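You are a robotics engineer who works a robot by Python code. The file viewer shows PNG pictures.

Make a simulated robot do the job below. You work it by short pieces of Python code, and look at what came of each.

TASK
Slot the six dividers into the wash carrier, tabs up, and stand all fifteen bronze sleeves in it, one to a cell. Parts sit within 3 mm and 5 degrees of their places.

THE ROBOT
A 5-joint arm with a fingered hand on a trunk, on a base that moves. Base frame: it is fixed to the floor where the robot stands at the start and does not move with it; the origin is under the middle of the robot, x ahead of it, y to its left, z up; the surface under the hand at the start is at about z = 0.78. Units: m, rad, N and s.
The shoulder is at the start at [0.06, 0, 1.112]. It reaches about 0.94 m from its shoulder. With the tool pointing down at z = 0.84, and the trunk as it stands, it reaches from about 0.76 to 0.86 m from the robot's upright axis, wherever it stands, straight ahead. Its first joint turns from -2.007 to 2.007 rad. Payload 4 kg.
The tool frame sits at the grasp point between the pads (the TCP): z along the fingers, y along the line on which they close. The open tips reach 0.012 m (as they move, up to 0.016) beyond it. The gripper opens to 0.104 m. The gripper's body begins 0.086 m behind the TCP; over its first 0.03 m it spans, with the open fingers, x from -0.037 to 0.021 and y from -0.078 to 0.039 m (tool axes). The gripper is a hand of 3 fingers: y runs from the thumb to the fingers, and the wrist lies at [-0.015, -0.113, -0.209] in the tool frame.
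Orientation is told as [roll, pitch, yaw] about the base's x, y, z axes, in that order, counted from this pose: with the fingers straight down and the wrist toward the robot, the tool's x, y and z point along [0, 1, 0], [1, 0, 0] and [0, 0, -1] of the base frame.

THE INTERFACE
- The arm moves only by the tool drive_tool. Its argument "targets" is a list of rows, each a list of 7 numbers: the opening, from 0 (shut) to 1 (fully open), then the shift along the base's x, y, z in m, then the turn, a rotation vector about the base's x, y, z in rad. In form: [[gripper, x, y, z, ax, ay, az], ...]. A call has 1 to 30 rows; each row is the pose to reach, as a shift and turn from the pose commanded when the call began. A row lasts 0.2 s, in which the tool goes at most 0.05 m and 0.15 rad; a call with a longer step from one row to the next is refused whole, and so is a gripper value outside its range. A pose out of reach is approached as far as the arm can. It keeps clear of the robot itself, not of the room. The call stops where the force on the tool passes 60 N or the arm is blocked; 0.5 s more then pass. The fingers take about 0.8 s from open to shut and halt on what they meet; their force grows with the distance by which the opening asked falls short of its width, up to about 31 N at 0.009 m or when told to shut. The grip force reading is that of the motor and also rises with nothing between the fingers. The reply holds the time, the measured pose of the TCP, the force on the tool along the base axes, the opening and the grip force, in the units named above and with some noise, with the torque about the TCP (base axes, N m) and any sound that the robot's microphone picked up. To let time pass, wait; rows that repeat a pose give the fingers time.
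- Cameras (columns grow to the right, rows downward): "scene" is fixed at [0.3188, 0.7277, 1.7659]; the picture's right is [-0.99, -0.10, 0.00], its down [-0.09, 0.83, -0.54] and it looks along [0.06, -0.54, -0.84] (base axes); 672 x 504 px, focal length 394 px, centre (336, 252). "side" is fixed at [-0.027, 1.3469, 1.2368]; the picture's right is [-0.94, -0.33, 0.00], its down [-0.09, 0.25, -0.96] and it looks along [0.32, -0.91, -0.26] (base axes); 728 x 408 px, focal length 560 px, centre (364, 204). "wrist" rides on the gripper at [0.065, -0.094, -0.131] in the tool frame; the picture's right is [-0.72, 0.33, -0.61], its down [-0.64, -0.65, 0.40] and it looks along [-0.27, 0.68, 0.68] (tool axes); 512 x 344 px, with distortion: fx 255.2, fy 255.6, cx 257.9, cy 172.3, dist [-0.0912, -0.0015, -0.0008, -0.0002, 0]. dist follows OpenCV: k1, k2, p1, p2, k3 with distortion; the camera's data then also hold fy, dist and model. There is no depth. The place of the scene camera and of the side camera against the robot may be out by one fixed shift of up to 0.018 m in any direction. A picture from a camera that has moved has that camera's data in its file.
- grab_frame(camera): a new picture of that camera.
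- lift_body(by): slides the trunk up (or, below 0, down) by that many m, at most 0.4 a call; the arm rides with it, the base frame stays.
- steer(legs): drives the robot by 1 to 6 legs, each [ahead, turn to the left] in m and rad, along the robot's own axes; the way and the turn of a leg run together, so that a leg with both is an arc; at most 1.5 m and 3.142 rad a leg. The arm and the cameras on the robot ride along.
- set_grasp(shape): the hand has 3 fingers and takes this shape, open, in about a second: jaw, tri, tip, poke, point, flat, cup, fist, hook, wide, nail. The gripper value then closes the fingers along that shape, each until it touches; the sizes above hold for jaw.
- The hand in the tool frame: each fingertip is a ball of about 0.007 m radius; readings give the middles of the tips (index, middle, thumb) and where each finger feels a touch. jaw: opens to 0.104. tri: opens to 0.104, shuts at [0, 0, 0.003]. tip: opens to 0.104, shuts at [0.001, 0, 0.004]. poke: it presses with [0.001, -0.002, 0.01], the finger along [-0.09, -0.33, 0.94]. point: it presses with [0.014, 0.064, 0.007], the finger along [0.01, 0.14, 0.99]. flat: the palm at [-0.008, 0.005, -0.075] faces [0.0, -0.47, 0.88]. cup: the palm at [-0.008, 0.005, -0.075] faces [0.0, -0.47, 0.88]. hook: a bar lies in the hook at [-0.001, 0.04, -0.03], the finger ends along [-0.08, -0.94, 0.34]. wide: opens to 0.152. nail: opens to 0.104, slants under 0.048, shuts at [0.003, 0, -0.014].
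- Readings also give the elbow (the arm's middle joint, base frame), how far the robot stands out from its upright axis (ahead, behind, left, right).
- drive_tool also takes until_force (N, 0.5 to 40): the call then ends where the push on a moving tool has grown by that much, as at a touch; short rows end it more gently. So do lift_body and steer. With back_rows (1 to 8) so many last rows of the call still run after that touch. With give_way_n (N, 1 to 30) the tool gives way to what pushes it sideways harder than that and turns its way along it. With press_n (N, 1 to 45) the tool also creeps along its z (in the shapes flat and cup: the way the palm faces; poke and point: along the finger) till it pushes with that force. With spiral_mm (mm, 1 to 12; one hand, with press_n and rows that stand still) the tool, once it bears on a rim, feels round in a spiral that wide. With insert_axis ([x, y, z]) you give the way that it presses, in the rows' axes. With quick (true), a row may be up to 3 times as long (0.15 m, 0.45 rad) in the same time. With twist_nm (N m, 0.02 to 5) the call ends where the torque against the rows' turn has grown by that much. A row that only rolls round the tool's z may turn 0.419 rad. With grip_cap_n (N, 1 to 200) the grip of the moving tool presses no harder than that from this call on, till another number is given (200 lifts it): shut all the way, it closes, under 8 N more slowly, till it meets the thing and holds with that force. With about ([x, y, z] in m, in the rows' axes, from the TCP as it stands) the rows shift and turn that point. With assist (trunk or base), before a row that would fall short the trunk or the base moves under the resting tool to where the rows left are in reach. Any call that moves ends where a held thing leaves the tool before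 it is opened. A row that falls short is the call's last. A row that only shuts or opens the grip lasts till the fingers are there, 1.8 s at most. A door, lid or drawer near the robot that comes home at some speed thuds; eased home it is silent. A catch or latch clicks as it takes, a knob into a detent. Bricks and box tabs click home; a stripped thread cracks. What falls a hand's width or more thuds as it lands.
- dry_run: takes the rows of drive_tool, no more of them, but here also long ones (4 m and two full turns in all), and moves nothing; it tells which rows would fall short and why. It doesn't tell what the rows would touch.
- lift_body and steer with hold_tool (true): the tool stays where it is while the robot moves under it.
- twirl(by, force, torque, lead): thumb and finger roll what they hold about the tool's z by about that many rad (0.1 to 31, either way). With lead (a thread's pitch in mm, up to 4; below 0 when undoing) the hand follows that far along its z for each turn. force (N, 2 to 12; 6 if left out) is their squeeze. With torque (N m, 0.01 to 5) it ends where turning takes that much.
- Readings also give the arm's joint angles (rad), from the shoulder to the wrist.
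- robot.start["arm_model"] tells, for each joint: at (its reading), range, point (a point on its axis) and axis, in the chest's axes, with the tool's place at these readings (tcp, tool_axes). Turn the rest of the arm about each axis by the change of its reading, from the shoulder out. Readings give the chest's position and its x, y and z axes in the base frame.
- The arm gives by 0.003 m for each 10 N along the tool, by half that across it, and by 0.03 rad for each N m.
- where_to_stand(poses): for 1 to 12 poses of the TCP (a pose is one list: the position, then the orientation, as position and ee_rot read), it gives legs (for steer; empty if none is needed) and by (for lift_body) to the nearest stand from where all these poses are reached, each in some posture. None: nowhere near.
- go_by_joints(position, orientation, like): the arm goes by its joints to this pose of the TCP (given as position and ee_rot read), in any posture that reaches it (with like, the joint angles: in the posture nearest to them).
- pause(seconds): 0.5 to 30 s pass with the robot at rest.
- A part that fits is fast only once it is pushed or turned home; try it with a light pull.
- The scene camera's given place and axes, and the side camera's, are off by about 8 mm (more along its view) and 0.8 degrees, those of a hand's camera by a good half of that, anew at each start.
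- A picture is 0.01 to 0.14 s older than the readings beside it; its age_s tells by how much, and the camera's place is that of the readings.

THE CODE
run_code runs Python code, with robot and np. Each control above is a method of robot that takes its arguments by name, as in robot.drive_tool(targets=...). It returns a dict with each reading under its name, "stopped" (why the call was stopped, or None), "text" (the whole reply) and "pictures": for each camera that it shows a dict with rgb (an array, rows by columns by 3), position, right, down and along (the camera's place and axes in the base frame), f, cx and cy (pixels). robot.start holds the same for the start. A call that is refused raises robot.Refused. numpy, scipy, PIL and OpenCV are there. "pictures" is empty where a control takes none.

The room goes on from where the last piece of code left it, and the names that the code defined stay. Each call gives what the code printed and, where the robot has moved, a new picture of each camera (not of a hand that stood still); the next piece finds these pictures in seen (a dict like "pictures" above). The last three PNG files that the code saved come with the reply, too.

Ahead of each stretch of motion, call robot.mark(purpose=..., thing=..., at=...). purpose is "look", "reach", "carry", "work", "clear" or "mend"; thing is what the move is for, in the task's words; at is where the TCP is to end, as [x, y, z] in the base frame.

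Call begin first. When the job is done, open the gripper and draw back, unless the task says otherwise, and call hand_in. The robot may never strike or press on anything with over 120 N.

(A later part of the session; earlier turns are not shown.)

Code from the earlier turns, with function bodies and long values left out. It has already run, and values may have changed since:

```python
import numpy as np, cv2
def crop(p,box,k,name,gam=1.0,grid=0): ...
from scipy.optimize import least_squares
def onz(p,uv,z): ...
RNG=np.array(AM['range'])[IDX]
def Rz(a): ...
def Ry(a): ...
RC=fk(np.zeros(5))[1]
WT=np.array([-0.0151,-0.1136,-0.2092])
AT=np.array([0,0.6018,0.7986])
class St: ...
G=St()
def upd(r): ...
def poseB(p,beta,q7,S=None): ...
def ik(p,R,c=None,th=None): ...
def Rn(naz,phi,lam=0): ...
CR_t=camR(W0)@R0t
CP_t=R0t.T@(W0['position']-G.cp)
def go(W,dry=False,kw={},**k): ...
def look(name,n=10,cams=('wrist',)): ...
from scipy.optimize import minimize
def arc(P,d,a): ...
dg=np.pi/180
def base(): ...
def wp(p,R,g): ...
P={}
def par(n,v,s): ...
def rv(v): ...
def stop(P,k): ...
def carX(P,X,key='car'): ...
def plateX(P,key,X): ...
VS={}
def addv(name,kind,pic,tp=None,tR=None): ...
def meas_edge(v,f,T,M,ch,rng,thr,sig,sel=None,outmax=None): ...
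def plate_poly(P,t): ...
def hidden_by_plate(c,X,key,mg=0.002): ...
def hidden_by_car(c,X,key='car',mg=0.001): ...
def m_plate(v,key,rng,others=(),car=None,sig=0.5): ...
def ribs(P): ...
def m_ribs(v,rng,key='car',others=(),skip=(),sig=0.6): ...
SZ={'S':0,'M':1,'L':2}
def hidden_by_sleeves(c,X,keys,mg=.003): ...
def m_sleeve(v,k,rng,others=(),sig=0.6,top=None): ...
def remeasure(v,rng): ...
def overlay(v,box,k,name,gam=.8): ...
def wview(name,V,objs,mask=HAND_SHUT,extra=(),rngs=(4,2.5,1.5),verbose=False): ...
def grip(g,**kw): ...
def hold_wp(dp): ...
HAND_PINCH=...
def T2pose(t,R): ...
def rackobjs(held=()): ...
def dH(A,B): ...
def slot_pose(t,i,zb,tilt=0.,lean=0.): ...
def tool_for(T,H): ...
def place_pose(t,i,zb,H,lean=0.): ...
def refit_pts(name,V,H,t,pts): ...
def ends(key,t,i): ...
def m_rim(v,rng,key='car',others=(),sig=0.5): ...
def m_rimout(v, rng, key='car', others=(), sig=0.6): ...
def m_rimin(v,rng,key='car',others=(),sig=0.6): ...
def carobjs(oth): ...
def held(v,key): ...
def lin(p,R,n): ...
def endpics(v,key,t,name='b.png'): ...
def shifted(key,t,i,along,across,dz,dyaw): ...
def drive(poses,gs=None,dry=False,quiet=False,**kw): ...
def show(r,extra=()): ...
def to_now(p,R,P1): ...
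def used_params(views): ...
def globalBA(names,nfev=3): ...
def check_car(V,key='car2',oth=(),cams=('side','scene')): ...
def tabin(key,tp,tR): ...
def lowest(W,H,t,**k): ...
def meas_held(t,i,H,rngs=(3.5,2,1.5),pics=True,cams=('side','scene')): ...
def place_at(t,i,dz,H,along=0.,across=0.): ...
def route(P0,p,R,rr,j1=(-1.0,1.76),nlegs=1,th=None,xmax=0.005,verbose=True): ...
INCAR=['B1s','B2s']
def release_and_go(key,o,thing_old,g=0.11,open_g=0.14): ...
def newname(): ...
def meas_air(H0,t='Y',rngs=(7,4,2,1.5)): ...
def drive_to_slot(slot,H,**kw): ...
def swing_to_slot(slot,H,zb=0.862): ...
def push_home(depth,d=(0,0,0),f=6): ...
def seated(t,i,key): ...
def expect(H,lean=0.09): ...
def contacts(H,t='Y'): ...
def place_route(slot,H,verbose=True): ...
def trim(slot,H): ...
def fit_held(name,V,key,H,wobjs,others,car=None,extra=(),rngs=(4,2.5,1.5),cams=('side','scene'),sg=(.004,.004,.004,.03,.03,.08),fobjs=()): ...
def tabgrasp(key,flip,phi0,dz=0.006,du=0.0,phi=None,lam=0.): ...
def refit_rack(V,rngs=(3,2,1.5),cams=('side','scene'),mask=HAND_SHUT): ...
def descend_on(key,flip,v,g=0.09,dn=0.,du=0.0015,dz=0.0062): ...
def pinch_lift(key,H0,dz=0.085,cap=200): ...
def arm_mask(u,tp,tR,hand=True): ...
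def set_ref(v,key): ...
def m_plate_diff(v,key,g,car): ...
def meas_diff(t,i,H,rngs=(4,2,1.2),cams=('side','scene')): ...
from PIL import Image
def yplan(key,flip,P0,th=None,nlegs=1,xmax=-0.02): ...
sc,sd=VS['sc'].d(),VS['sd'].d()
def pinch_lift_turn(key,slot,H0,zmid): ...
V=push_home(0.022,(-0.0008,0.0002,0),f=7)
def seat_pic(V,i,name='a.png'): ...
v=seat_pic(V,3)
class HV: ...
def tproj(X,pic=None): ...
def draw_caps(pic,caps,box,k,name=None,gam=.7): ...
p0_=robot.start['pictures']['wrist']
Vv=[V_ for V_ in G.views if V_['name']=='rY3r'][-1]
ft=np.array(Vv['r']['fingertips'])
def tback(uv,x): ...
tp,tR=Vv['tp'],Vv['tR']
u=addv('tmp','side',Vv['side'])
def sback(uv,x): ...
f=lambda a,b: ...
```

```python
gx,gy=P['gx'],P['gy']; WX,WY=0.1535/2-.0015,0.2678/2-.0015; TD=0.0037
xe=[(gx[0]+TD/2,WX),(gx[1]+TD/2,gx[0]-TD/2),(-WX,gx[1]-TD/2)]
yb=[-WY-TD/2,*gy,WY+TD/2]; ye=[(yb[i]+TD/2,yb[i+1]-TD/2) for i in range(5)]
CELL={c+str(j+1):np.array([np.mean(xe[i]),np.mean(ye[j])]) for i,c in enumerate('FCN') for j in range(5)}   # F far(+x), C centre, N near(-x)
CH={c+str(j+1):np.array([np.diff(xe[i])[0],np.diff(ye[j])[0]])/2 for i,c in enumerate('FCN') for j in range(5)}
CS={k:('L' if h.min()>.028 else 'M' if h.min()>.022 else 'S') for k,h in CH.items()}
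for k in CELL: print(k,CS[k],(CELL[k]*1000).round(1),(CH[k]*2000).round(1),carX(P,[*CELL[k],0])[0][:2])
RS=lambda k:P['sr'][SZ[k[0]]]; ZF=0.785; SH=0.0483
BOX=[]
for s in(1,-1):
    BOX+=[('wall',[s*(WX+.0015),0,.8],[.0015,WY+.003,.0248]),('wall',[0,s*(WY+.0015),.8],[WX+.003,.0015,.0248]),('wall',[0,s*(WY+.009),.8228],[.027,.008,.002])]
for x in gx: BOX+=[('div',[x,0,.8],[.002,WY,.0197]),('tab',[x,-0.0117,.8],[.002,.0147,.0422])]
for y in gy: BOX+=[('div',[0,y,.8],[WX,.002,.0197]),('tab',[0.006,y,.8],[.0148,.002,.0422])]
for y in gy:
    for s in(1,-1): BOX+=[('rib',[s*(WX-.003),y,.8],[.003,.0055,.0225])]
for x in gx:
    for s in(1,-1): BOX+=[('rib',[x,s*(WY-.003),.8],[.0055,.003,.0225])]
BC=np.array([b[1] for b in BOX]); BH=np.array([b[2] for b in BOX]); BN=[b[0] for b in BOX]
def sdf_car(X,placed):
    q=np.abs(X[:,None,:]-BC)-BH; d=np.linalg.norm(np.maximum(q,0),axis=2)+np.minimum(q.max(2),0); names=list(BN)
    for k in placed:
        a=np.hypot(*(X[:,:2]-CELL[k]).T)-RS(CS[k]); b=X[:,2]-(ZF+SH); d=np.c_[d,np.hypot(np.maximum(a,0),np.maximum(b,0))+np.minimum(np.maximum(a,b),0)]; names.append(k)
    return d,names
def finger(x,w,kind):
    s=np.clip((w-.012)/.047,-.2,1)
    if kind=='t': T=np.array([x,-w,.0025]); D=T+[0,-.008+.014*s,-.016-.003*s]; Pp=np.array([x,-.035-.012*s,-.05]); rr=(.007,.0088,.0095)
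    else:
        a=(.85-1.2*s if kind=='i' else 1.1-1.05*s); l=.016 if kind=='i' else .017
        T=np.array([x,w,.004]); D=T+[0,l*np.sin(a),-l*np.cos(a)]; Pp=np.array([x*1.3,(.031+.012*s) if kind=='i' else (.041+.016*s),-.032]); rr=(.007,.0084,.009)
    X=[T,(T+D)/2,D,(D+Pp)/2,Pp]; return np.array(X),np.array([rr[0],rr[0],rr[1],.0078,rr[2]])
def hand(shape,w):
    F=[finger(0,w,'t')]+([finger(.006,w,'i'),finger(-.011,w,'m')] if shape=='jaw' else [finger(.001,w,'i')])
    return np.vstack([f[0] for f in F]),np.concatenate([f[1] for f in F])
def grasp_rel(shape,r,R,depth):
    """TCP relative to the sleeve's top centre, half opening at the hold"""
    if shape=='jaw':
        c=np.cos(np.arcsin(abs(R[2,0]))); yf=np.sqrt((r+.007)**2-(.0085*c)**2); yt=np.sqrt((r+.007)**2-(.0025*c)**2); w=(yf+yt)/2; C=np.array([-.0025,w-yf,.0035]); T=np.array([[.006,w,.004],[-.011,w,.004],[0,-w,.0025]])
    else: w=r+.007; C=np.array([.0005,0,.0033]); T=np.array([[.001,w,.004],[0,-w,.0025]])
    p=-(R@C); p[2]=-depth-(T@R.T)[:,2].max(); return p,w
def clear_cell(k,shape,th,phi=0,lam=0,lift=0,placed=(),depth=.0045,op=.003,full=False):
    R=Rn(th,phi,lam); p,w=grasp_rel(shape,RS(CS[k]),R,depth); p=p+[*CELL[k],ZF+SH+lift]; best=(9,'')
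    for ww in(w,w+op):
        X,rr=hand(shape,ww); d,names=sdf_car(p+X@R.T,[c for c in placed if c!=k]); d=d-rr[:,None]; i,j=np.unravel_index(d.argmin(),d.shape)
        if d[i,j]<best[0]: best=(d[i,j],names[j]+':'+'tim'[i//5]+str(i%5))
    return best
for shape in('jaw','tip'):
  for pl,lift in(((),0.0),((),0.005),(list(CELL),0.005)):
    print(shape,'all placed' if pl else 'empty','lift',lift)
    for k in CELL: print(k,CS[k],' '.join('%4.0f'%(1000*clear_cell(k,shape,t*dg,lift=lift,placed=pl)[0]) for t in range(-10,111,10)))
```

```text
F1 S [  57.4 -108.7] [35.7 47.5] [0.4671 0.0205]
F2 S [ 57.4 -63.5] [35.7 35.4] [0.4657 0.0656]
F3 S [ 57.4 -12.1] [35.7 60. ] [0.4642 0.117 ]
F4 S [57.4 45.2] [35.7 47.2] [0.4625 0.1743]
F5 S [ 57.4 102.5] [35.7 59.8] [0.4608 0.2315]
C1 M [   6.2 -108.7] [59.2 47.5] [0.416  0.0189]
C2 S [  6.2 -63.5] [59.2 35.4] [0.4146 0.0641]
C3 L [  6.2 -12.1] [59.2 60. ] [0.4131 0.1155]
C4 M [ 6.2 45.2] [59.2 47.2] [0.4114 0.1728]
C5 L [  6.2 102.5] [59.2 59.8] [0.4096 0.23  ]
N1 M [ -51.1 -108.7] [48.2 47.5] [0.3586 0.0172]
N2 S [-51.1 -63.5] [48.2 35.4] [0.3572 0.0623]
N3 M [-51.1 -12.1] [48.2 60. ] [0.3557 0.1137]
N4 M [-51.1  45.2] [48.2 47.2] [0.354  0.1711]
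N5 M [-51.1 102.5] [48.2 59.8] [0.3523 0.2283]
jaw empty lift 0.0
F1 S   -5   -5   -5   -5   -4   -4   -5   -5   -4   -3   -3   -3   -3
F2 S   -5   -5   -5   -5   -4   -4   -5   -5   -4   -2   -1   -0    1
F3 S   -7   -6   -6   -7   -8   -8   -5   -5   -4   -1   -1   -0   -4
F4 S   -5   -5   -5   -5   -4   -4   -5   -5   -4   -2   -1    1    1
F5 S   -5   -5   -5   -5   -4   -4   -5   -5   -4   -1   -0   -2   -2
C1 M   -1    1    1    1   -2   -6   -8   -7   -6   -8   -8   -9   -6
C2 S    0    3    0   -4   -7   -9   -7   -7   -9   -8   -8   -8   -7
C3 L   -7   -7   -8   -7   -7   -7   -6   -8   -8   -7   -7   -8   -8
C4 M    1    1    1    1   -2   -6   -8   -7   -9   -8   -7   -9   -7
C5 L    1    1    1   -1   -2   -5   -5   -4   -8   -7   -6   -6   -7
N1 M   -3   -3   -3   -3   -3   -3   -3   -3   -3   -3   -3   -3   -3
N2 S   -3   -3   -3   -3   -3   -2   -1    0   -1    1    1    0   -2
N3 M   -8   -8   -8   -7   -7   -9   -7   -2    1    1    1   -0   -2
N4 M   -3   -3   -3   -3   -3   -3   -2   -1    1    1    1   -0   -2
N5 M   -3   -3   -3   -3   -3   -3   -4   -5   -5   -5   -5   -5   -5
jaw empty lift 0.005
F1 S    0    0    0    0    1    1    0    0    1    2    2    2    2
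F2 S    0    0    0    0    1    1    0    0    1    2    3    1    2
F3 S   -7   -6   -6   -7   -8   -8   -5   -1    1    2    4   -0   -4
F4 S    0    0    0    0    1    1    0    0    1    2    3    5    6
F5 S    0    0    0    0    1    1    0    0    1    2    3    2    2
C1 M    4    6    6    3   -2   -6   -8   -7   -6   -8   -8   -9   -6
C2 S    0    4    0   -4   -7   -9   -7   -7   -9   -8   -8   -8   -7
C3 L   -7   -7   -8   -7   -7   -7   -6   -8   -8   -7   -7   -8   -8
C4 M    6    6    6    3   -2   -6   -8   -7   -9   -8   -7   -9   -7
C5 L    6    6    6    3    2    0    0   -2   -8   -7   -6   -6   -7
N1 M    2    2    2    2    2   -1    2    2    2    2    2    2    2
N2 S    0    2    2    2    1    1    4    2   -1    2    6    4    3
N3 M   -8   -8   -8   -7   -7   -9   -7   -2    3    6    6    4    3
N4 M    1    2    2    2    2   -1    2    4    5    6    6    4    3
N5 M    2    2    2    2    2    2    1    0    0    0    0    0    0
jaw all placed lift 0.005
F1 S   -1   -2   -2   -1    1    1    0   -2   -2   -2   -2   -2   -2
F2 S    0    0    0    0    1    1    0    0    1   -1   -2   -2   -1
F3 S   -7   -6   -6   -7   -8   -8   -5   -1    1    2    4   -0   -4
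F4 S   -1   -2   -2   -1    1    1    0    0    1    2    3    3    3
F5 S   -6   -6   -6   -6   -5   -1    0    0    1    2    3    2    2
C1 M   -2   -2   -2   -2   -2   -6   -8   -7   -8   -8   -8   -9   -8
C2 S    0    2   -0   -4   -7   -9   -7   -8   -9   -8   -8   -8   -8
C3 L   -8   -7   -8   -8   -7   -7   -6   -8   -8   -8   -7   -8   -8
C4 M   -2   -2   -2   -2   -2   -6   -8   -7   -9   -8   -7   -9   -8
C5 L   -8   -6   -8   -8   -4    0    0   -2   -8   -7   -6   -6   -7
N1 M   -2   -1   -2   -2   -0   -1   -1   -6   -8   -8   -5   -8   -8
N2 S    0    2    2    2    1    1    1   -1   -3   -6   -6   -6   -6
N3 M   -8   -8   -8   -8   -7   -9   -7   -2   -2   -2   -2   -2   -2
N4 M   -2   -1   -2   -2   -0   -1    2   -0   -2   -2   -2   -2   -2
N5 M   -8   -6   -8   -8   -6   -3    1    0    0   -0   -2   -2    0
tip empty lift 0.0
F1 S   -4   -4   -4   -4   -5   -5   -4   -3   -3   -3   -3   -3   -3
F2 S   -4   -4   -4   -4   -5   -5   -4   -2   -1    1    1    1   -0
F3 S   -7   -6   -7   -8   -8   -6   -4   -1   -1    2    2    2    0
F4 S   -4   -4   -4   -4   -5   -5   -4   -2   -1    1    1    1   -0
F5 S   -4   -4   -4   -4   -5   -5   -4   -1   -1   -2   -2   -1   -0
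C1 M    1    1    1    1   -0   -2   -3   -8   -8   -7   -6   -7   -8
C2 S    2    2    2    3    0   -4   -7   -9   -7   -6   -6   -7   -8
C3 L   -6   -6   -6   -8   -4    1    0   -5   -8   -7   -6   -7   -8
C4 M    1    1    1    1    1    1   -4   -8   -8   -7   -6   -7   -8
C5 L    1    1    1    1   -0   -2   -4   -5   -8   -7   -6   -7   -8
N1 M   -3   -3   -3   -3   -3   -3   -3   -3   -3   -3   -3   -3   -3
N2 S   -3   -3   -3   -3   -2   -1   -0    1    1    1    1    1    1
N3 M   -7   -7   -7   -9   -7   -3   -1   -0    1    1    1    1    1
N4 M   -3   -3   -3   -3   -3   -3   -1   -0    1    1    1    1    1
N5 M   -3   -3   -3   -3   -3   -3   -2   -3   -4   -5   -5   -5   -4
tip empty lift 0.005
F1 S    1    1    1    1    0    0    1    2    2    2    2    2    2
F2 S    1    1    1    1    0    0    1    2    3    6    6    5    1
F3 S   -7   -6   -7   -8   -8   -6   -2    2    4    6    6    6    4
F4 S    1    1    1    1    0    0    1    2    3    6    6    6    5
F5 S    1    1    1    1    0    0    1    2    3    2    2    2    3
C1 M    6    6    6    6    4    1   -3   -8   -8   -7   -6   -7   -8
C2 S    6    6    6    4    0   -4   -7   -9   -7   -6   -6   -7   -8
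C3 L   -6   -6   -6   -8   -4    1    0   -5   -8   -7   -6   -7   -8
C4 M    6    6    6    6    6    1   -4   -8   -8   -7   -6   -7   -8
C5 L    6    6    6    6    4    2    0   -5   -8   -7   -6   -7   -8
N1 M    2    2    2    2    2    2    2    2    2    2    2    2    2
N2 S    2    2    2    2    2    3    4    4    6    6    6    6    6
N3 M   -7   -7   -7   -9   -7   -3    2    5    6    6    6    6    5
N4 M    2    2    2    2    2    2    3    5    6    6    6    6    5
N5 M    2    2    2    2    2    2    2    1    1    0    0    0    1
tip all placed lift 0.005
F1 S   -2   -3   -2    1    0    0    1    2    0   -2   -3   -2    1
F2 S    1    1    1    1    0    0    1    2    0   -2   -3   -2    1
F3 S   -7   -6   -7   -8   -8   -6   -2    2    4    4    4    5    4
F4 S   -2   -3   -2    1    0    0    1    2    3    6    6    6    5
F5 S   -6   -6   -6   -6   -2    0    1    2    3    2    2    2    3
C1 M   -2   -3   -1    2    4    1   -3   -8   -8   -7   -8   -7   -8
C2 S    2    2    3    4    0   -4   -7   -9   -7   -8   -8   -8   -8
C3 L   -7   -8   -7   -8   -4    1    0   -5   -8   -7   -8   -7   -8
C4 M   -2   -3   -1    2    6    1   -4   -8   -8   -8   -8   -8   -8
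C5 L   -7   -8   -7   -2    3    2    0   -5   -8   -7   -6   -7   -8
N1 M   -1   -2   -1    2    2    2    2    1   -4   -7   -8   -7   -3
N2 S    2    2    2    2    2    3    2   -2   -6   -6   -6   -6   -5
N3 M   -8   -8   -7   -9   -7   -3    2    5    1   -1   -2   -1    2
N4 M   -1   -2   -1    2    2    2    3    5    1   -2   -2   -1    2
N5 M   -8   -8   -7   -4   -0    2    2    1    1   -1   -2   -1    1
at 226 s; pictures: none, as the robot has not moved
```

```python
def bq(phi,lam=0.):
    R=Rn(0,phi,lam); a=R@AT; az=np.arctan2(a[1],a[0]); beta=np.arctan2(np.hypot(a[0],a[1]),a[2]); M=Ry(-beta)@Rz(-az)@R@RC.T
    return beta,np.arctan2(M[1,0]-M[0,1],M[0,0]+M[1,1])
def R_at(p,phi,S=None,lam=0.): return poseB(np.array(p),*bq(phi,lam),S=S)
def th_at(k,phi,S):
    R=R_at(carX(P,[*CELL[k],0])[0],phi,S); return np.arctan2(R[1,1],R[0,1])-P['car'][2]
print([round(th_at('C3',f*dg,np.array([.05,-.27,1.112]))/dg,1) for f in range(-25,26,5)])
def need(k,phi,S,placed=(),want=.0018,shape='tip',op=.0025):
    th=th_at(k,phi,S); best=None
    for lift in np.arange(0,.0121,.001):
        c=clear_cell(k,shape,th,phi,0,lift,placed,op=op)
        if c[0]>=want: return lift,c,th
        if best is None or c[0]>best[1][0]+3e-4: best=(lift,c,th)
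    return best[0]+.1,best[1],th
SL=[k for k in P if len(k)==2 and k[0] in 'SML' and k[1].isdigit()]
for S in ([.05,-.27],[.03,-.22],[.06,-.33]):
    S=np.r_[S,1.112]; print('stand',S,'reach',{k:round(float(np.hypot(*(P[k]-S[:2]))),2) for k in SL})
    for k in CELL:
        print(k,CS[k],' '.join('%3d:%3d/%-7s'%(round(n[2]/dg),round(n[0]*1000),n[1][1]) for f in range(-24,25,6) for n in [need(k,f*dg,S)]))
```

```text
[np.float64(75.3), np.float64(70.0), np.float64(64.0), np.float64(57.5), np.float64(50.5), np.float64(43.4), np.float64(36.2), np.float64(29.4), np.float64(23.0), np.float64(17.2), np.float64(12.1)]
stand [ 0.05  -0.27   1.112] reach {'S1': 0.54, 'S2': 0.45, 'S3': 0.63, 'S4': 0.55, 'S5': 0.58, 'S6': 0.4, 'S7': 0.73, 'M1': 0.72, 'M2': 0.55, 'M3': 0.46, 'M4': 0.47, 'M5': 0.66, 'M6': 0.72, 'L1': 0.63, 'L2': 0.56}
F1 S  62:  5/wall:t0  56:  6/wall:i0  48:  7/wall:i0  40:  7/wall:i0  31:  7/wall:i0  23:  7/wall:i0  15:  7/wall:i0   7:  6/wall:i0   1:  6/wall:i0
F2 S  66:  5/rib:i0   60:  5/wall:i0  52:  6/wall:i0  44:  7/wall:i0  36:  7/wall:i0  27:  7/wall:i0  19:  7/wall:i0  12:  6/wall:i0   5:  6/wall:i0
F3 S  71:  3/rib:i0   64:  9/tab:t1   57:109/tab:t0   48:106/tab:t1   40:100/tab:t0   31:100/tab:t0   23:100/tab:t0   16:100/tab:t0   10:100/tab:t0 
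F4 S  75:  3/rib:i0   68:  4/rib:i0   61:  5/wall:i0  52:  6/wall:i0  44:  7/wall:i0  36:  7/wall:i0  28:  7/wall:i0  20:  6/wall:i0  14:  6/wall:i0
F5 S  78:  5/wall:i0  72:  4/wall:i0  64:  3/wall:i0  56:  6/wall:i0  48:  7/wall:i0  39:  7/wall:i0  31:  7/wall:i0  24:  6/wall:i0  18:  6/wall:i0
C1 M  66:100/tab:i0   59:100/tab:i0   52:100/tab:i0   43:103/tab:i0   35:  3/wall:t0  26:  2/rib:t0   18:  1/div:i0   11:  1/div:i0    4:  1/div:i0 
C2 S  70:100/tab:t0   63:100/tab:t0   56:100/tab:i0   48:100/tab:t0   39:100/tab:t0   30:101/tab:t1   22:  3/tab:t1   15:  0/tab:t2    9:  0/div:i0 
C3 L  74:105/tab:t0   68:100/tab:t0   60:102/tab:i2   52:100/tab:t0   43:  1/div:i0   35:102/tab:i0   27:108/tab:i1   19:100/tab:t0   13:100/tab:t1 
C4 M  78:100/tab:t0   72:100/tab:t0   64:100/tab:t0   56:100/tab:t0   48:100/tab:t0   39:108/tab:t0   31:  1/tab:t2   24:  1/div:i0   17:  1/div:i0 
C5 L  82:100/tab:t0   75:100/tab:t1   68:100/tab:t0   60:100/tab:t0   51:104/wall:i0  43:  6/wall:i0  35:  4/rib:i0   27:  2/rib:i0   21:  1/div:i0 
N1 M  71:  5/wall:t0  64:  5/wall:t0  56:  5/wall:t0  48:  5/wall:t0  39:  5/wall:t0  30:  5/wall:t0  22:  5/wall:t0  15:  5/wall:t0   8:  5/wall:t0
N2 S  75:  2/div:i0   68:  2/div:i0   61:  2/div:i0   52:  2/rib:t0   44:  3/rib:t0   35:  4/wall:t0  27:  5/wall:t0  19:  5/wall:t0  13:  5/wall:t0
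N3 M  79:  2/div:i0   72:  2/div:i0   65:  2/div:i0   57:  3/rib:t0   48:103/wall:t0  39:100/wall:t0  31:100/tab:i0   24:100/tab:i0   18:100/tab:i0 
N4 M  83:  2/div:i0   76:  2/div:i0   69:  2/div:i0   61:  2/rib:t0   52:  3/wall:t0  44:  5/wall:t0  36:  5/wall:t0  28:  5/wall:t0  22:  5/wall:t0
N5 M  86:  7/wall:i0  80:  7/wall:i0  72:  7/wall:i0  64:  7/wall:i0  56:  6/wall:i0  47:  5/wall:t0  39:  5/wall:t0  32:  5/wall:t0  25:  5/wall:t0
stand [ 0.03  -0.22   1.112] reach {'S1': 0.58, 'S2': 0.49, 'S3': 0.66, 'S4': 0.58, 'S5': 0.59, 'S6': 0.41, 'S7': 0.73, 'M1': 0.74, 'M2': 0.56, 'M3': 0.48, 'M4': 0.48, 'M5': 0.67, 'M6': 0.71, 'L1': 0.65, 'L2': 0.56}
F1 S  56:  6/wall:i0  50:  7/wall:i0  42:  7/wall:i0  34:  7/wall:i0  25:  7/wall:i0  17:  7/wall:i0   9:  6/wall:i0   1:  6/wall:i0  -5:  6/wall:i0
F2 S  61:  5/wall:i0  54:  6/wall:i0  47:  7/wall:i0  38:  7/wall:i0  30:  7/wall:i0  21:  7/wall:i0  13:  7/wall:i0   6:  6/wall:i0   0:  6/wall:i0
F3 S  65:  9/tab:t1   59:110/tab:t1   51:108/tab:t1   43:100/tab:t0   35:100/tab:t0   26:112/tab:t0   18:100/tab:t0   11:100/tab:t0    4:100/tab:t0 
F4 S  70:  4/rib:i0   63:  5/rib:i0   56:  6/wall:i0  48:  7/wall:i0  39:  7/wall:i0  31:  7/wall:i0  23:  7/wall:i0  15:  6/wall:i0   9:  6/wall:i0
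F5 S  74:  5/wall:i0  67:  4/wall:i0  60:  5/wall:i0  52:  6/wall:i0  43:  7/wall:i0  35:  7/wall:i0  27:  7/wall:i0  20:  6/wall:i0  13:  6/wall:i0
C1 M  60:100/tab:i0   53:100/tab:i0   45:102/tab:i0   37:  4/wall:t0  28:  3/rib:t0   20:  2/div:i0   11:  1/div:i0    4:  1/div:i0   -2:  1/div:i0 
C2 S  64:100/tab:t0   57:100/tab:i0   50:100/tab:i0   42:100/tab:t0   33:100/tab:t0   24:  1/tab:t2   16:  0/div:i0    9:  0/div:i0    2:  0/div:i0 
C3 L  69:100/tab:t0   62:109/tab:t0   55:104/tab:t0   46:  1/div:i0   38:100/tab:i0   29:101/tab:i2   21:100/tab:i0   14:100/tab:t1    7:100/tab:t0 
C4 M  73:100/tab:t0   67:100/tab:t0   59:100/tab:t0   51:100/tab:t0   43:100/tab:t0   34:  1/tab:t2   26:  1/div:i0   19:  1/div:i0   12:  1/div:i0 
C5 L  77:100/tab:t1   71:100/tab:t1   63:100/tab:t0   55:102/wall:i0  47:  6/wall:i0  38:  4/rib:i0   30:  3/rib:i0   23:  1/div:i0   17:  1/div:i0 
N1 M  64:  5/wall:t0  57:  5/wall:t0  49:  5/wall:t0  41:  5/wall:t0  32:  5/wall:t0  23:  5/wall:t0  15:  5/wall:t0   8:  5/wall:t0   1:  5/wall:t0
N2 S  69:  2/div:i0   62:  2/div:i0   54:  2/rib:t0   46:  3/rib:t0   37:  4/wall:t0  28:  5/wall:t0  20:  5/wall:t0  13:  5/wall:t0   6:  5/wall:t0
N3 M  73:  2/div:i0   67:  2/div:i0   59:  3/rib:t0   51:  4/wall:t0  42:101/wall:t0  34:100/tab:i0   25:100/tab:i0   18:100/tab:i0   12:100/tab:i0 
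N4 M  78:  2/div:i0   71:  2/div:i0   64:  2/div:i0   56:  3/rib:t0   47:  5/wall:t0  38:  5/wall:t0  30:  5/wall:t0  23:  5/wall:t0  17:  5/wall:t0
N5 M  82:  7/wall:i0  75:  7/wall:i0  68:  7/wall:i0  60:  6/wall:i0  51:  5/wall:i0  43:  5/wall:t0  34:  5/wall:t0  27:  5/wall:t0  21:  5/wall:t0
stand [ 0.06  -0.33   1.112] reach {'S1': 0.51, 'S2': 0.41, 'S3': 0.61, 'S4': 0.54, 'S5': 0.6, 'S6': 0.42, 'S7': 0.75, 'M1': 0.71, 'M2': 0.55, 'M3': 0.46, 'M4': 0.48, 'M5': 0.66, 'M6': 0.74, 'L1': 0.62, 'L2': 0.58}
F1 S  68:  5/wall:t0  62:  5/wall:t0  54:  6/wall:i0  46:  7/wall:i0  37:  7/wall:i0  29:  7/wall:i0  21:  7/wall:i0  14:  6/wall:i0   7:  6/wall:i0
F2 S  72:  4/rib:i0   65:  5/rib:i0   58:  6/wall:i0  50:  7/wall:i0  41:  7/wall:i0  33:  7/wall:i0  25:  7/wall:i0  17:  6/wall:i0  11:  6/wall:i0
F3 S  75:  2/rib:i0   69:  4/rib:i0   61:  9/tab:t1   53:103/tab:t1   45:100/wall:i0  36:100/tab:t0   28:100/tab:t0   21:100/tab:t0   15:100/tab:t0 
F4 S  79:  2/div:i0   72:  3/rib:i0   65:  5/rib:i0   57:  6/wall:i0  48:  7/wall:i0  40:  7/wall:i0  32:  7/wall:i0  25:  6/wall:i0  18:  6/wall:i0
F5 S  82:  5/wall:i0  75:  5/wall:i0  68:  4/wall:i0  60:  5/wall:i0  52:  6/wall:i0  43:  7/wall:i0  35:  7/wall:i0  28:  6/wall:i0  22:  6/wall:i0
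C1 M  72:100/tab:i0   65:100/tab:i0   58:100/tab:i0   50:100/tab:i0   41:103/wall:t0  32:  3/rib:t0   24:  2/rib:t0   17:  1/div:i0   11:  1/div:i0 
C2 S  76:100/tab:t0   69:100/tab:t0   61:100/tab:t0   53:100/tab:i0   45:100/tab:t0   36:100/tab:t1   28:109/tab:t0   21:  4/tab:t1   14:  2/tab:t2 
C3 L  79:100/tab:t1   73:100/tab:t1   65:100/tab:t0   57:100/tab:t0   48:101/tab:t2   40:102/tab:i2   32:109/tab:i0   25:100/tab:i0   18:100/tab:t0 
C4 M  83:100/tab:t0   76:100/tab:t0   69:100/tab:t0   60:100/tab:t0   52:100/tab:t0   43:107/tab:t0   35:  4/tab:t1   28:  1/tab:t2   22:  1/div:i0 
C5 L  85:100/tab:t0   79:100/tab:t0   72:100/tab:t0   63:100/tab:t0   55:102/wall:i0  47:  7/tab:t1   39:  4/rib:i0   31:  3/rib:i0   25:  1/div:i0 
N1 M  77:  5/wall:t0  70:  5/wall:t0  63:  5/wall:t0  54:  5/wall:t0  46:  5/wall:t0  37:  5/wall:t0  29:  5/wall:t0  22:  5/wall:t0  15:  5/wall:t0
N2 S  81:  2/div:i0   74:  2/div:i0   66:  2/div:i0   58:  2/div:i0   49:  3/rib:t0   41:  3/wall:t0  33:  5/wall:t0  25:  5/wall:t0  19:  5/wall:t0
N3 M  84:  2/div:i0   77:  2/div:i0   70:  2/div:i0   62:  2/rib:t0   53:  3/wall:t0  44:102/wall:t0  36:100/tab:i0   29:100/tab:i0   23:100/tab:i0 
N4 M  87:  2/div:i0   81:  2/div:i0   73:  2/div:i0   65:  2/div:i0   56:  3/rib:t0   48:  4/wall:t0  40:  5/wall:t0  33:  5/wall:t0  26:  5/wall:t0
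N5 M  90:  7/wall:i0  83:  7/wall:i0  76:  7/wall:i0  68:  7/wall:i0  59:  6/wall:i0  51:  5/wall:i0  43:  5/wall:t0  36:  5/wall:t0  29:  5/wall:t0
at 226 s; pictures: none, as the robot has not moved
```

```python
print(robot.start['stands out'],[L_['stands out'] for L_ in G.log[:8] if 'stands out' in L_])
Vs=[V_ for V_ in G.views if 'side' in V_]; print([(i,V_['name'],np.round(V_['r']['robot x, y, heading'],2).tolist()) for i,V_ in enumerate(Vs)][:20])
a=crop(robot.start['pictures']['side'],(330,150,560,408),4,None,gam=.6,grid=20); b=crop(Vv['side'],(330,150,560,408),4,None,gam=.6,grid=20)
for im in (a,b):
    for X in [[.3,-.53,z] for z in np.arange(0,.75,.05)]:
        u=VS['sd'].proj(P,X)[0]; cv2.circle(im,tuple(((u-[330,150]+.5)*4).astype(int).tolist()),3,(0,255,0),-1)
Image.fromarray(np.hstack([a,b])).save('a.png')
crop(Vv['scene'],(360,330,540,504),5,'b.png',gam=.7,grid=20);
```

```text
[0.651, 0.286, 0.326, 0.391] [[0.651, 0.286, 0.326, 0.391], [0.5, 0.286, 0.326, 0.326], [0.286, 0.286, 0.326, 0.503], [0.286, 0.286, 0.326, 0.503], [0.286, 0.286, 0.326, 0.522], [0.286, 0.286, 0.326, 0.517], [0.286, 0.286, 0.326, 0.511], [0.286, 0.286, 0.326, 0.511]]
[(0, 'rack1', [-0.04, 0.34, 1.71]), (1, 'rack2', [-0.04, 0.34, 1.71]), (2, 'g1', [-0.04, 0.34, 1.71]), (3, 'h1', [-0.04, 0.34, 1.71]), (4, 'h2', [-0.0, -0.02, 1.61]), (5, 'h3', [-0.01, -0.07, 1.61]), (6, 'h4', [-0.01, -0.07, 1.61]), (7, 'h5', [-0.01, -0.07, 1.61]), (8, 'h6', [-0.01, -0.07, 1.61]), (9, 'h7', [-0.01, -0.07, 1.61]), (10, 'h8', [-0.01, -0.07, 1.61]), (11, 'h9', [-0.01, -0.07, 1.61]), (12, 'r2', [-0.02, 0.34, 1.63]), (13, 'h10', [-0.02, 0.34, 1.63]), (14, 'h11', [-0.07, -0.09, 1.29]), (15, 'm19', [-0.07, -0.09, 1.29]), (16, 'm20', [-0.07, -0.09, 1.29]), (17, 's2', [-0.07, -0.09, 1.29]), (18, 'rY2r', [-0.05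, 0.05, 1.47]), (19, 'air', [-0.05, 0.05, 1.48])]
at 226 s; pictures: a.png, b.png
```

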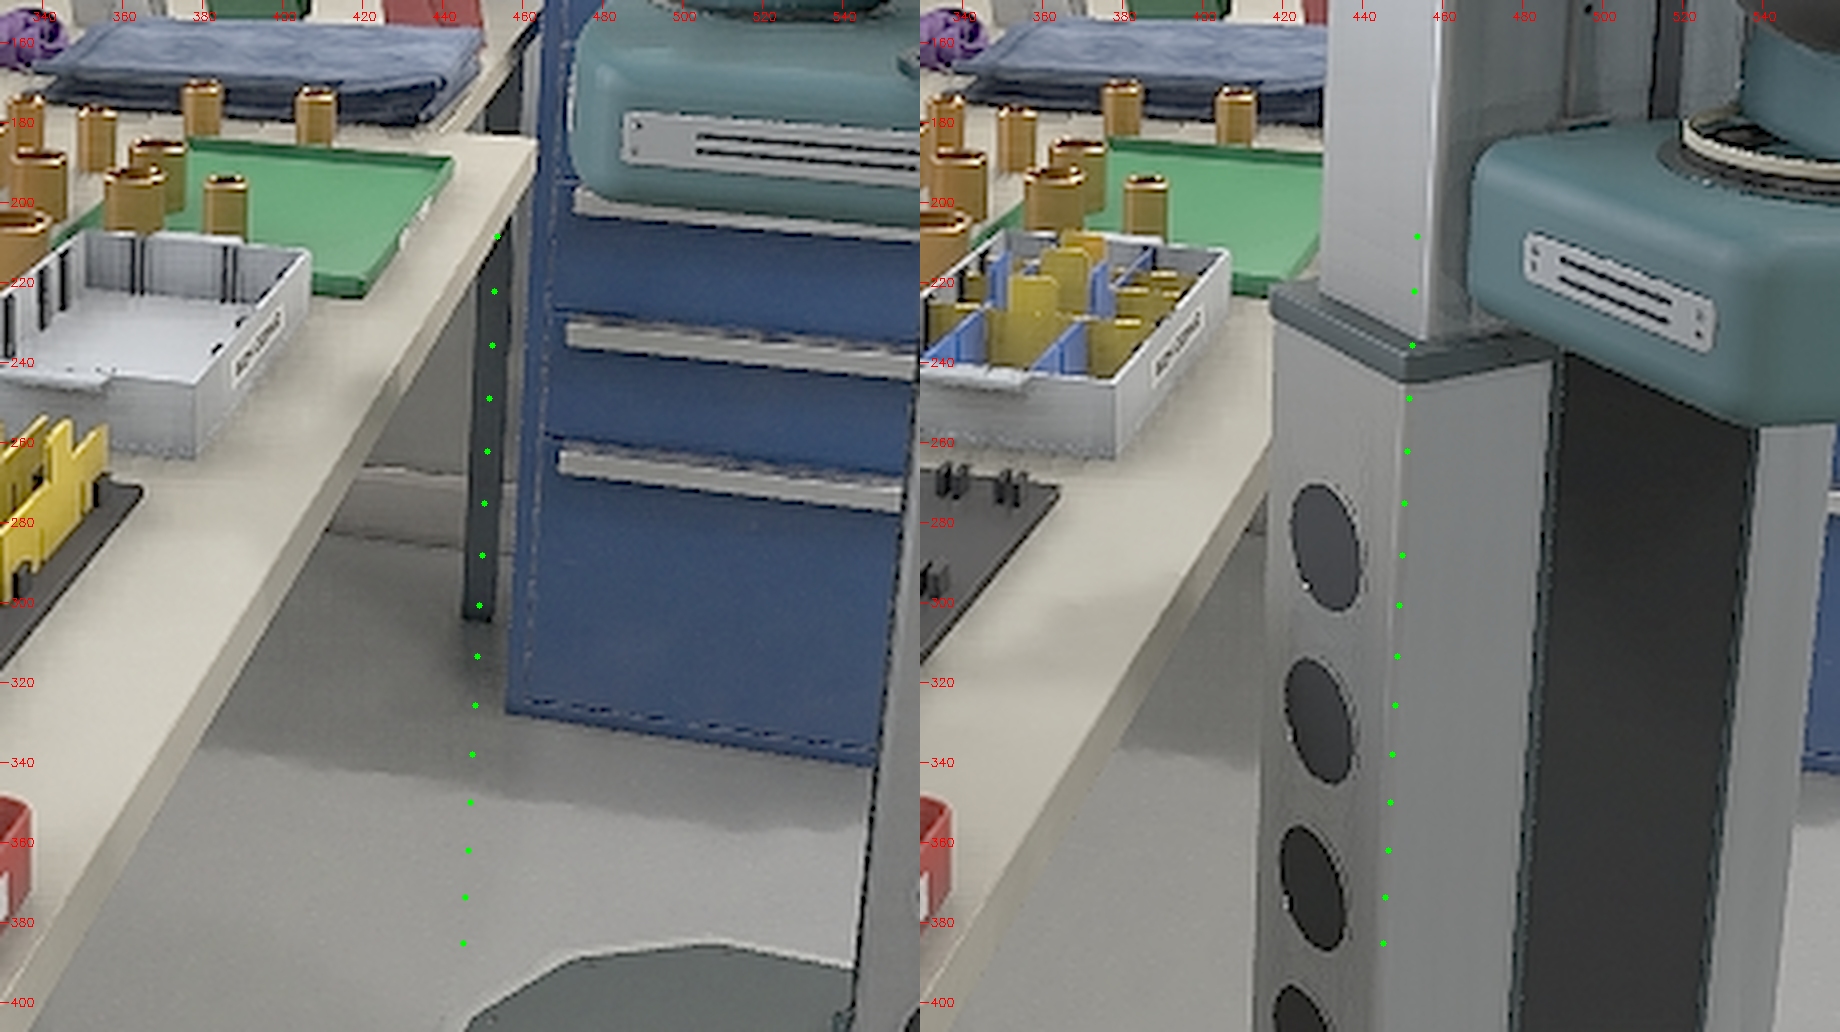

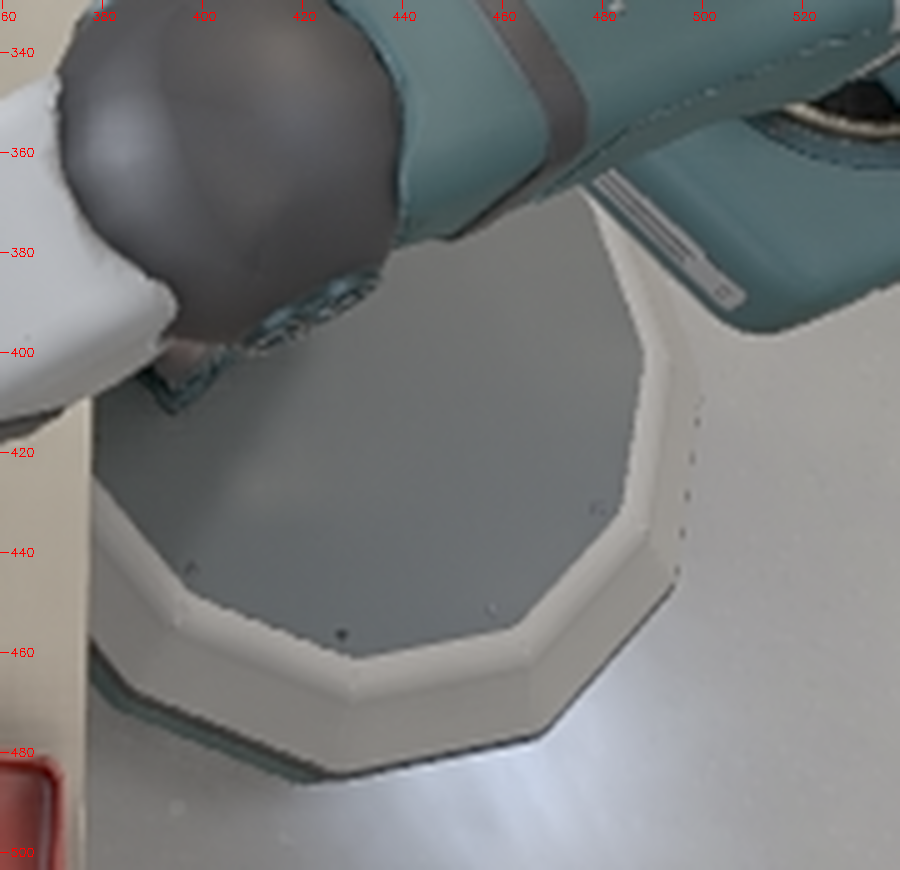

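```python
print('leg',onz(sd,[(449,305)],0.0))
def route_to(P0,S,thr=(60*dg,80*dg),xmax=0.045,nlegs=2):
    best=None; rg=np.random.default_rng(1)
    def ends_(x):
        Q=P0; o=[]
        for d,a in x.reshape(-1,2): o+=[arc(Q,d*f,a*f) for f in(.2,.4,.6,.8,1)]; Q=o[-1]
        return o
    sh=lambda E:E[:2]+.06*np.array([np.cos(E[2]),np.sin(E[2])])
    for k in range(30):
        s=minimize(lambda x:np.sum(np.sqrt(x[0::2]**2+(.3*x[1::2])**2+1e-4)),rg.normal(size=2*nlegs)*np.tile([.5,.8],nlegs),method='SLSQP',constraints=[{'type':'eq','fun':lambda x:sh(ends_(x)[-1])-S},{'type':'ineq','fun':lambda x:[ends_(x)[-1][2]-thr[0],thr[1]-ends_(x)[-1][2]]+[xmax-q[0] for q in ends_(x)]}])
        if s.success and(best is None or s.fun<best.fun): best=s
    print(best.x.reshape(-1,2),best.fun); print(np.array(ends_(best.x))*[1,1,1/dg]); return best.x.reshape(-1,2),ends_(best.x)[-1]
legsS,PS=route_to(base(),np.array([.045,-.27]),thr=(60*dg,74*dg))
Sx=np.r_[.045,-.27,G.c[2]]; cS=np.r_[PS[:2],G.c[2]]
for k in SL:
    p=stop(P,k); print(k,ik(p,R_at(p,0,Sx),cS,PS[2])[:2])
```

```text
leg [[ 0.4206 -1.2312  0.    ]]
[[-0.7323  1.5502]
 [-0.4399 -0.9229]] 1.3874344785746744
[[ -0.0614   0.6386  55.8234]
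 [ -0.1237   0.5067  73.5874]
 [ -0.1428   0.3621  91.3515]
 [ -0.1169   0.2185 109.1155]
 [ -0.0484   0.0897 126.8795]
 [ -0.0024   0.0149 116.3036]
 [  0.0291  -0.0671 105.7277]
 [  0.045   -0.1535  95.1518]
 [  0.0448  -0.2414  84.5759]
 [  0.0285  -0.3277  74.    ]]
S1 (array([ 1.6887,  0.7078,  2.0126, -0.2246,  0.    ]), np.float64(0.43450380813188966))
S2 (array([ 1.7778,  0.5869,  2.3243, -0.4154,  0.    ]), np.float64(0.3445223297862133))
S3 (array([ 1.4527,  0.8631,  1.6589, -0.0263,  0.    ]), np.float64(0.5237784376593319))
S4 (array([ 1.4413,  0.7352,  1.948 , -0.1874,  0.    ]), np.float64(0.45190290824518964))
S5 (array([ 0.989 ,  0.7821,  1.8397, -0.1261,  0.    ]), np.float64(0.4800090601557367))
S6 (array([ 0.9905,  0.5222,  2.4668, -0.4933,  0.    ]), np.float64(0.300462633743997))
S7 (array([0.9158, 1.1208, 1.1129, 0.2621, 0.    ]), np.float64(0.6287563749704869))
M1 (array([1.3178, 1.0812, 1.1947, 0.2198, 0.    ]), np.float64(0.6158327893274854))
M2 (array([ 1.1543,  0.7237,  1.975 , -0.2029,  0.    ]), np.float64(0.4446805078030488))
M3 (array([ 1.2235,  0.5898,  2.2725, -0.3665,  0.    ]), np.float64(0.36009651768883133))
M4 (array([ 1.0315,  0.5962,  2.2556, -0.356 ,  0.    ]), np.float64(0.3651476905033533))
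M5 (array([1.0695, 0.9228, 1.5294, 0.0436, 0.    ]), np.float64(0.5525314839812212))
M6 (array([0.7737, 1.0666, 1.2251, 0.204 , 0.    ]), np.float64(0.6107696110509748))
L1 (array([ 1.2947,  0.861 ,  1.6635, -0.0288,  0.    ]), np.float64(0.5227197227646376))
L2 (array([ 0.8229,  0.7419,  1.9323, -0.1784,  0.    ]), np.float64(0.4560722809134685))
at 226 s; pictures: none, as the robot has not moved
```

```python
KS=list(CELL); PH=np.arange(-24,24.1,2)*dg; LF=np.arange(0,.0101,.001)
def table(S,shape='tip',op=.0025,depth=.0045):
    T={}
    for k in KS:
        A=np.zeros((len(PH),len(LF),16))
        for i,f in enumerate(PH):
            R=Rn(th_at(k,f,S),f); p,w=grasp_rel(shape,RS(CS[k]),R,depth); X,rr=[np.concatenate(z) for z in zip(hand(shape,w),hand(shape,w+op))]
            for j,l in enumerate(LF):
                d,names=sdf_car(p+[*CELL[k],ZF+SH+l]+X@R.T,KS); d=(d-rr[:,None]).min(0); A[i,j,0]=d[:len(BN)].min(); A[i,j,1:]=d[len(BN):]
        T[k]=A
    return T
def best_for(T,k,placed):
    c=T[k][:,:,[0]+[1+KS.index(q) for q in placed]].min(2)
    cost=LF[None,:]*1000+4*np.maximum(0,2.0-c*1000)+0.3*np.maximum(0,3.5-c*1000)+0.003*(PH[:,None]/dg)**2
    i,j=np.unravel_index(cost.argmin(),cost.shape); return cost[i,j],PH[i],LF[j],c[i,j]
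def order_opt(T,done=(),first=None,n=4000):
    rg=np.random.default_rng(0); o=[k for k in KS if k not in done and k!=first]; pre=list(done)+([first] if first else []); cache={}
    def bf(k,pl):
        key=(k,frozenset(pl))
        if key not in cache: cache[key]=best_for(T,k,pl)
        return cache[key]
    tot=lambda o:sum(bf(k,pre+o[:i])[0] for i,k in enumerate(o)); c=tot(o)
    for it in range(n):
        o2=list(o); o2.insert(rg.integers(len(o)),o2.pop(rg.integers(len(o)))); c2=tot(o2)
        if c2<c+1.0*(1-it/n)*-np.log(rg.random())*0.3: o,c=o2,c2
    o=pre[len(done):]+o
    for i,k in enumerate(o):
        b=bf(k,list(done)+o[:i]); print(k,CS[k],'phi %d lift %d clear %.1f cost %.1f (alone %.1f)'%(round(b[1]/dg),round(b[2]*1000),b[3]*1000,b[0],best_for(T,k,[])[0]))
    return o
TB=table(Sx); o_=order_opt(TB); print(); o_=order_opt(TB,first='F4')
```

```text
N3 M phi -12 lift 2 clear 2.6 cost 2.7 (alone 2.7)
C1 M phi 8 lift 1 clear 1.8 cost 2.3 (alone 2.3)
N4 M phi -8 lift 2 clear 2.4 cost 2.5 (alone 2.5)
C4 M phi 12 lift 1 clear 2.4 cost 1.8 (alone 1.8)
C5 L phi 20 lift 1 clear 2.0 cost 2.6 (alone 2.6)
F3 S phi -22 lift 4 clear 2.0 cost 5.9 (alone 5.9)
F5 S phi -12 lift 3 clear 1.9 cost 4.1 (alone 4.1)
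N2 S phi -8 lift 2 clear 2.2 cost 2.6 (alone 2.6)
F1 S phi -22 lift 5 clear 2.2 cost 6.9 (alone 6.9)
N5 M phi 4 lift 4 clear 1.9 cost 4.9 (alone 4.9)
F4 S phi -24 lift 3 clear 2.2 cost 5.1 (alone 5.1)
N1 M phi -2 lift 5 clear 2.1 cost 5.4 (alone 5.4)
C2 S phi 16 lift 0 clear 2.1 cost 1.2 (alone 1.2)
C3 L phi -2 lift 1 clear 2.0 cost 1.5 (alone 1.5)
F2 S phi -18 lift 5 clear 2.1 cost 6.4 (alone 6.4)

F4 S phi -24 lift 3 clear 2.2 cost 5.1 (alone 5.1)
C1 M phi 8 lift 1 clear 1.8 cost 2.3 (alone 2.3)
N3 M phi -12 lift 2 clear 2.6 cost 2.7 (alone 2.7)
C5 L phi 20 lift 1 clear 2.0 cost 2.6 (alone 2.6)
F1 S phi -22 lift 5 clear 2.2 cost 6.9 (alone 6.9)
N4 M phi -8 lift 2 clear 2.4 cost 2.5 (alone 2.5)
C4 M phi 12 lift 1 clear 2.4 cost 1.8 (alone 1.8)
F5 S phi -12 lift 3 clear 1.9 cost 4.1 (alone 4.1)
N5 M phi 4 lift 4 clear 1.9 cost 4.9 (alone 4.9)
C3 L phi -2 lift 1 clear 2.0 cost 1.5 (alone 1.5)
F3 S phi -22 lift 4 clear 2.0 cost 5.9 (alone 5.9)
N2 S phi -8 lift 2 clear 2.2 cost 2.6 (alone 2.6)
C2 S phi 16 lift 0 clear 2.1 cost 1.2 (alone 1.2)
N1 M phi -2 lift 5 clear 2.1 cost 5.4 (alone 5.4)
F2 S phi -18 lift 5 clear 2.1 cost 6.4 (alone 6.4)
at 226 s; pictures: none, as the robot has not moved
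```

```python
G.cp,G.cR=v.tool(P)
ph=np.r_[P['S1'],0.92]; Rh=R_at(ph,-12*dg,Sx); ph0,Rh0=to_now(ph,Rh,PS); print(ph0,ik(ph0,Rh0))
robot.mark(purpose='clear',thing='yellow divider',at=list(map(float,ph0)))
r=grip(0.11)
r=go([hold_wp([0,0,0.07]),wp(ph0,Rh0,0.11)],w=0.145,rad=0.03)
assert not r['stopped']
robot.mark(purpose='reach',thing='bronze sleeve',at=list(map(float,ph)))
r=robot.set_grasp(shape='tip'); upd(r); G.g=1.0; print(r['text'])
Vt=look('tipopen',10,('wrist','side','scene'))
crop(Vt['wrist'],(130,60,460,344),4,'a.png',gam=.7); crop(Vt['side'],(270,110,420,275),7,'b.png',gam=.7); crop(Vt['scene'],(260,190,400,330),7,'c.png',gam=.7);
```

```text
[0.3798 0.3273 0.92  ] (array([ 1.6654,  0.4804,  2.0473, -0.0604, -0.3395]), np.float64(0.42495904057433376), np.float64(1.3735530665962884e-07))
{'stopped': None, 'time': 227.1, 'position': [0.4097, 0.1962, 0.8368], 'ee_rot': [0.397, -0.086, -1.548], 'wrist_force': [-0.6, -0.8, -0.1], 'moment': [-0.02, -0.02, 0.01], 'grip_width': 0.013, 'grip_force': 0.1, 'fingertips': [[0.0056, 0.0125, 0.0033], [-0.0109, 0.0117, 0.0034], [-0.0006, -0.0144, 0.0029]]}
{'mean force': [0.0, 0.85, 0.92]}
{'stopped': None, 'time': 229.6, 'position': [0.3772, 0.3261, 0.9149], 'ee_rot': [-0.209, 0.004, -0.733], 'wrist_force': [0.5, 0.2, 0.5], 'moment': [0.01, 0.0, -0.03], 'grip_width': 0.013, 'grip_force': 0.0}
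time: 230.5
position: [0.3772, 0.326, 0.9149]
ee_rot: [-0.209, 0.004, -0.733]
wrist_force: [0.0, -0.4, 0.0]
moment: [-0.01, 0.02, -0.02]
grip_width: 0.094
grip_force: 0.0
shape: tip
fingertips: [[0.0009, 0.0581, 0.0027], [-0.0089, -0.0022, -0.0446], [-0.0002, -0.0571, 0.0012]]
joint angles: [1.67, 0.487, 0.0, 2.049, 0.0, -0.063, -0.342]
elbow: [0.1886, 0.6206, 1.3972]
trunk travel left (down, up): [-0.625, 0.365]
robot x, y, heading: [0.0349, 0.7457, 0.662]
stands out: [0.286, 0.286, 0.326, 0.605]
chest position: [0.0383, 0.7448, 1.1124]
chest axes: [[0.7873, 0.6165, 0.0], [-0.6165, 0.7873, 0.0001], [0.0, -0.0001, 1.0]]
at 230 s; pictures: scene, wrist, side, a.png, b.png, c.png
```

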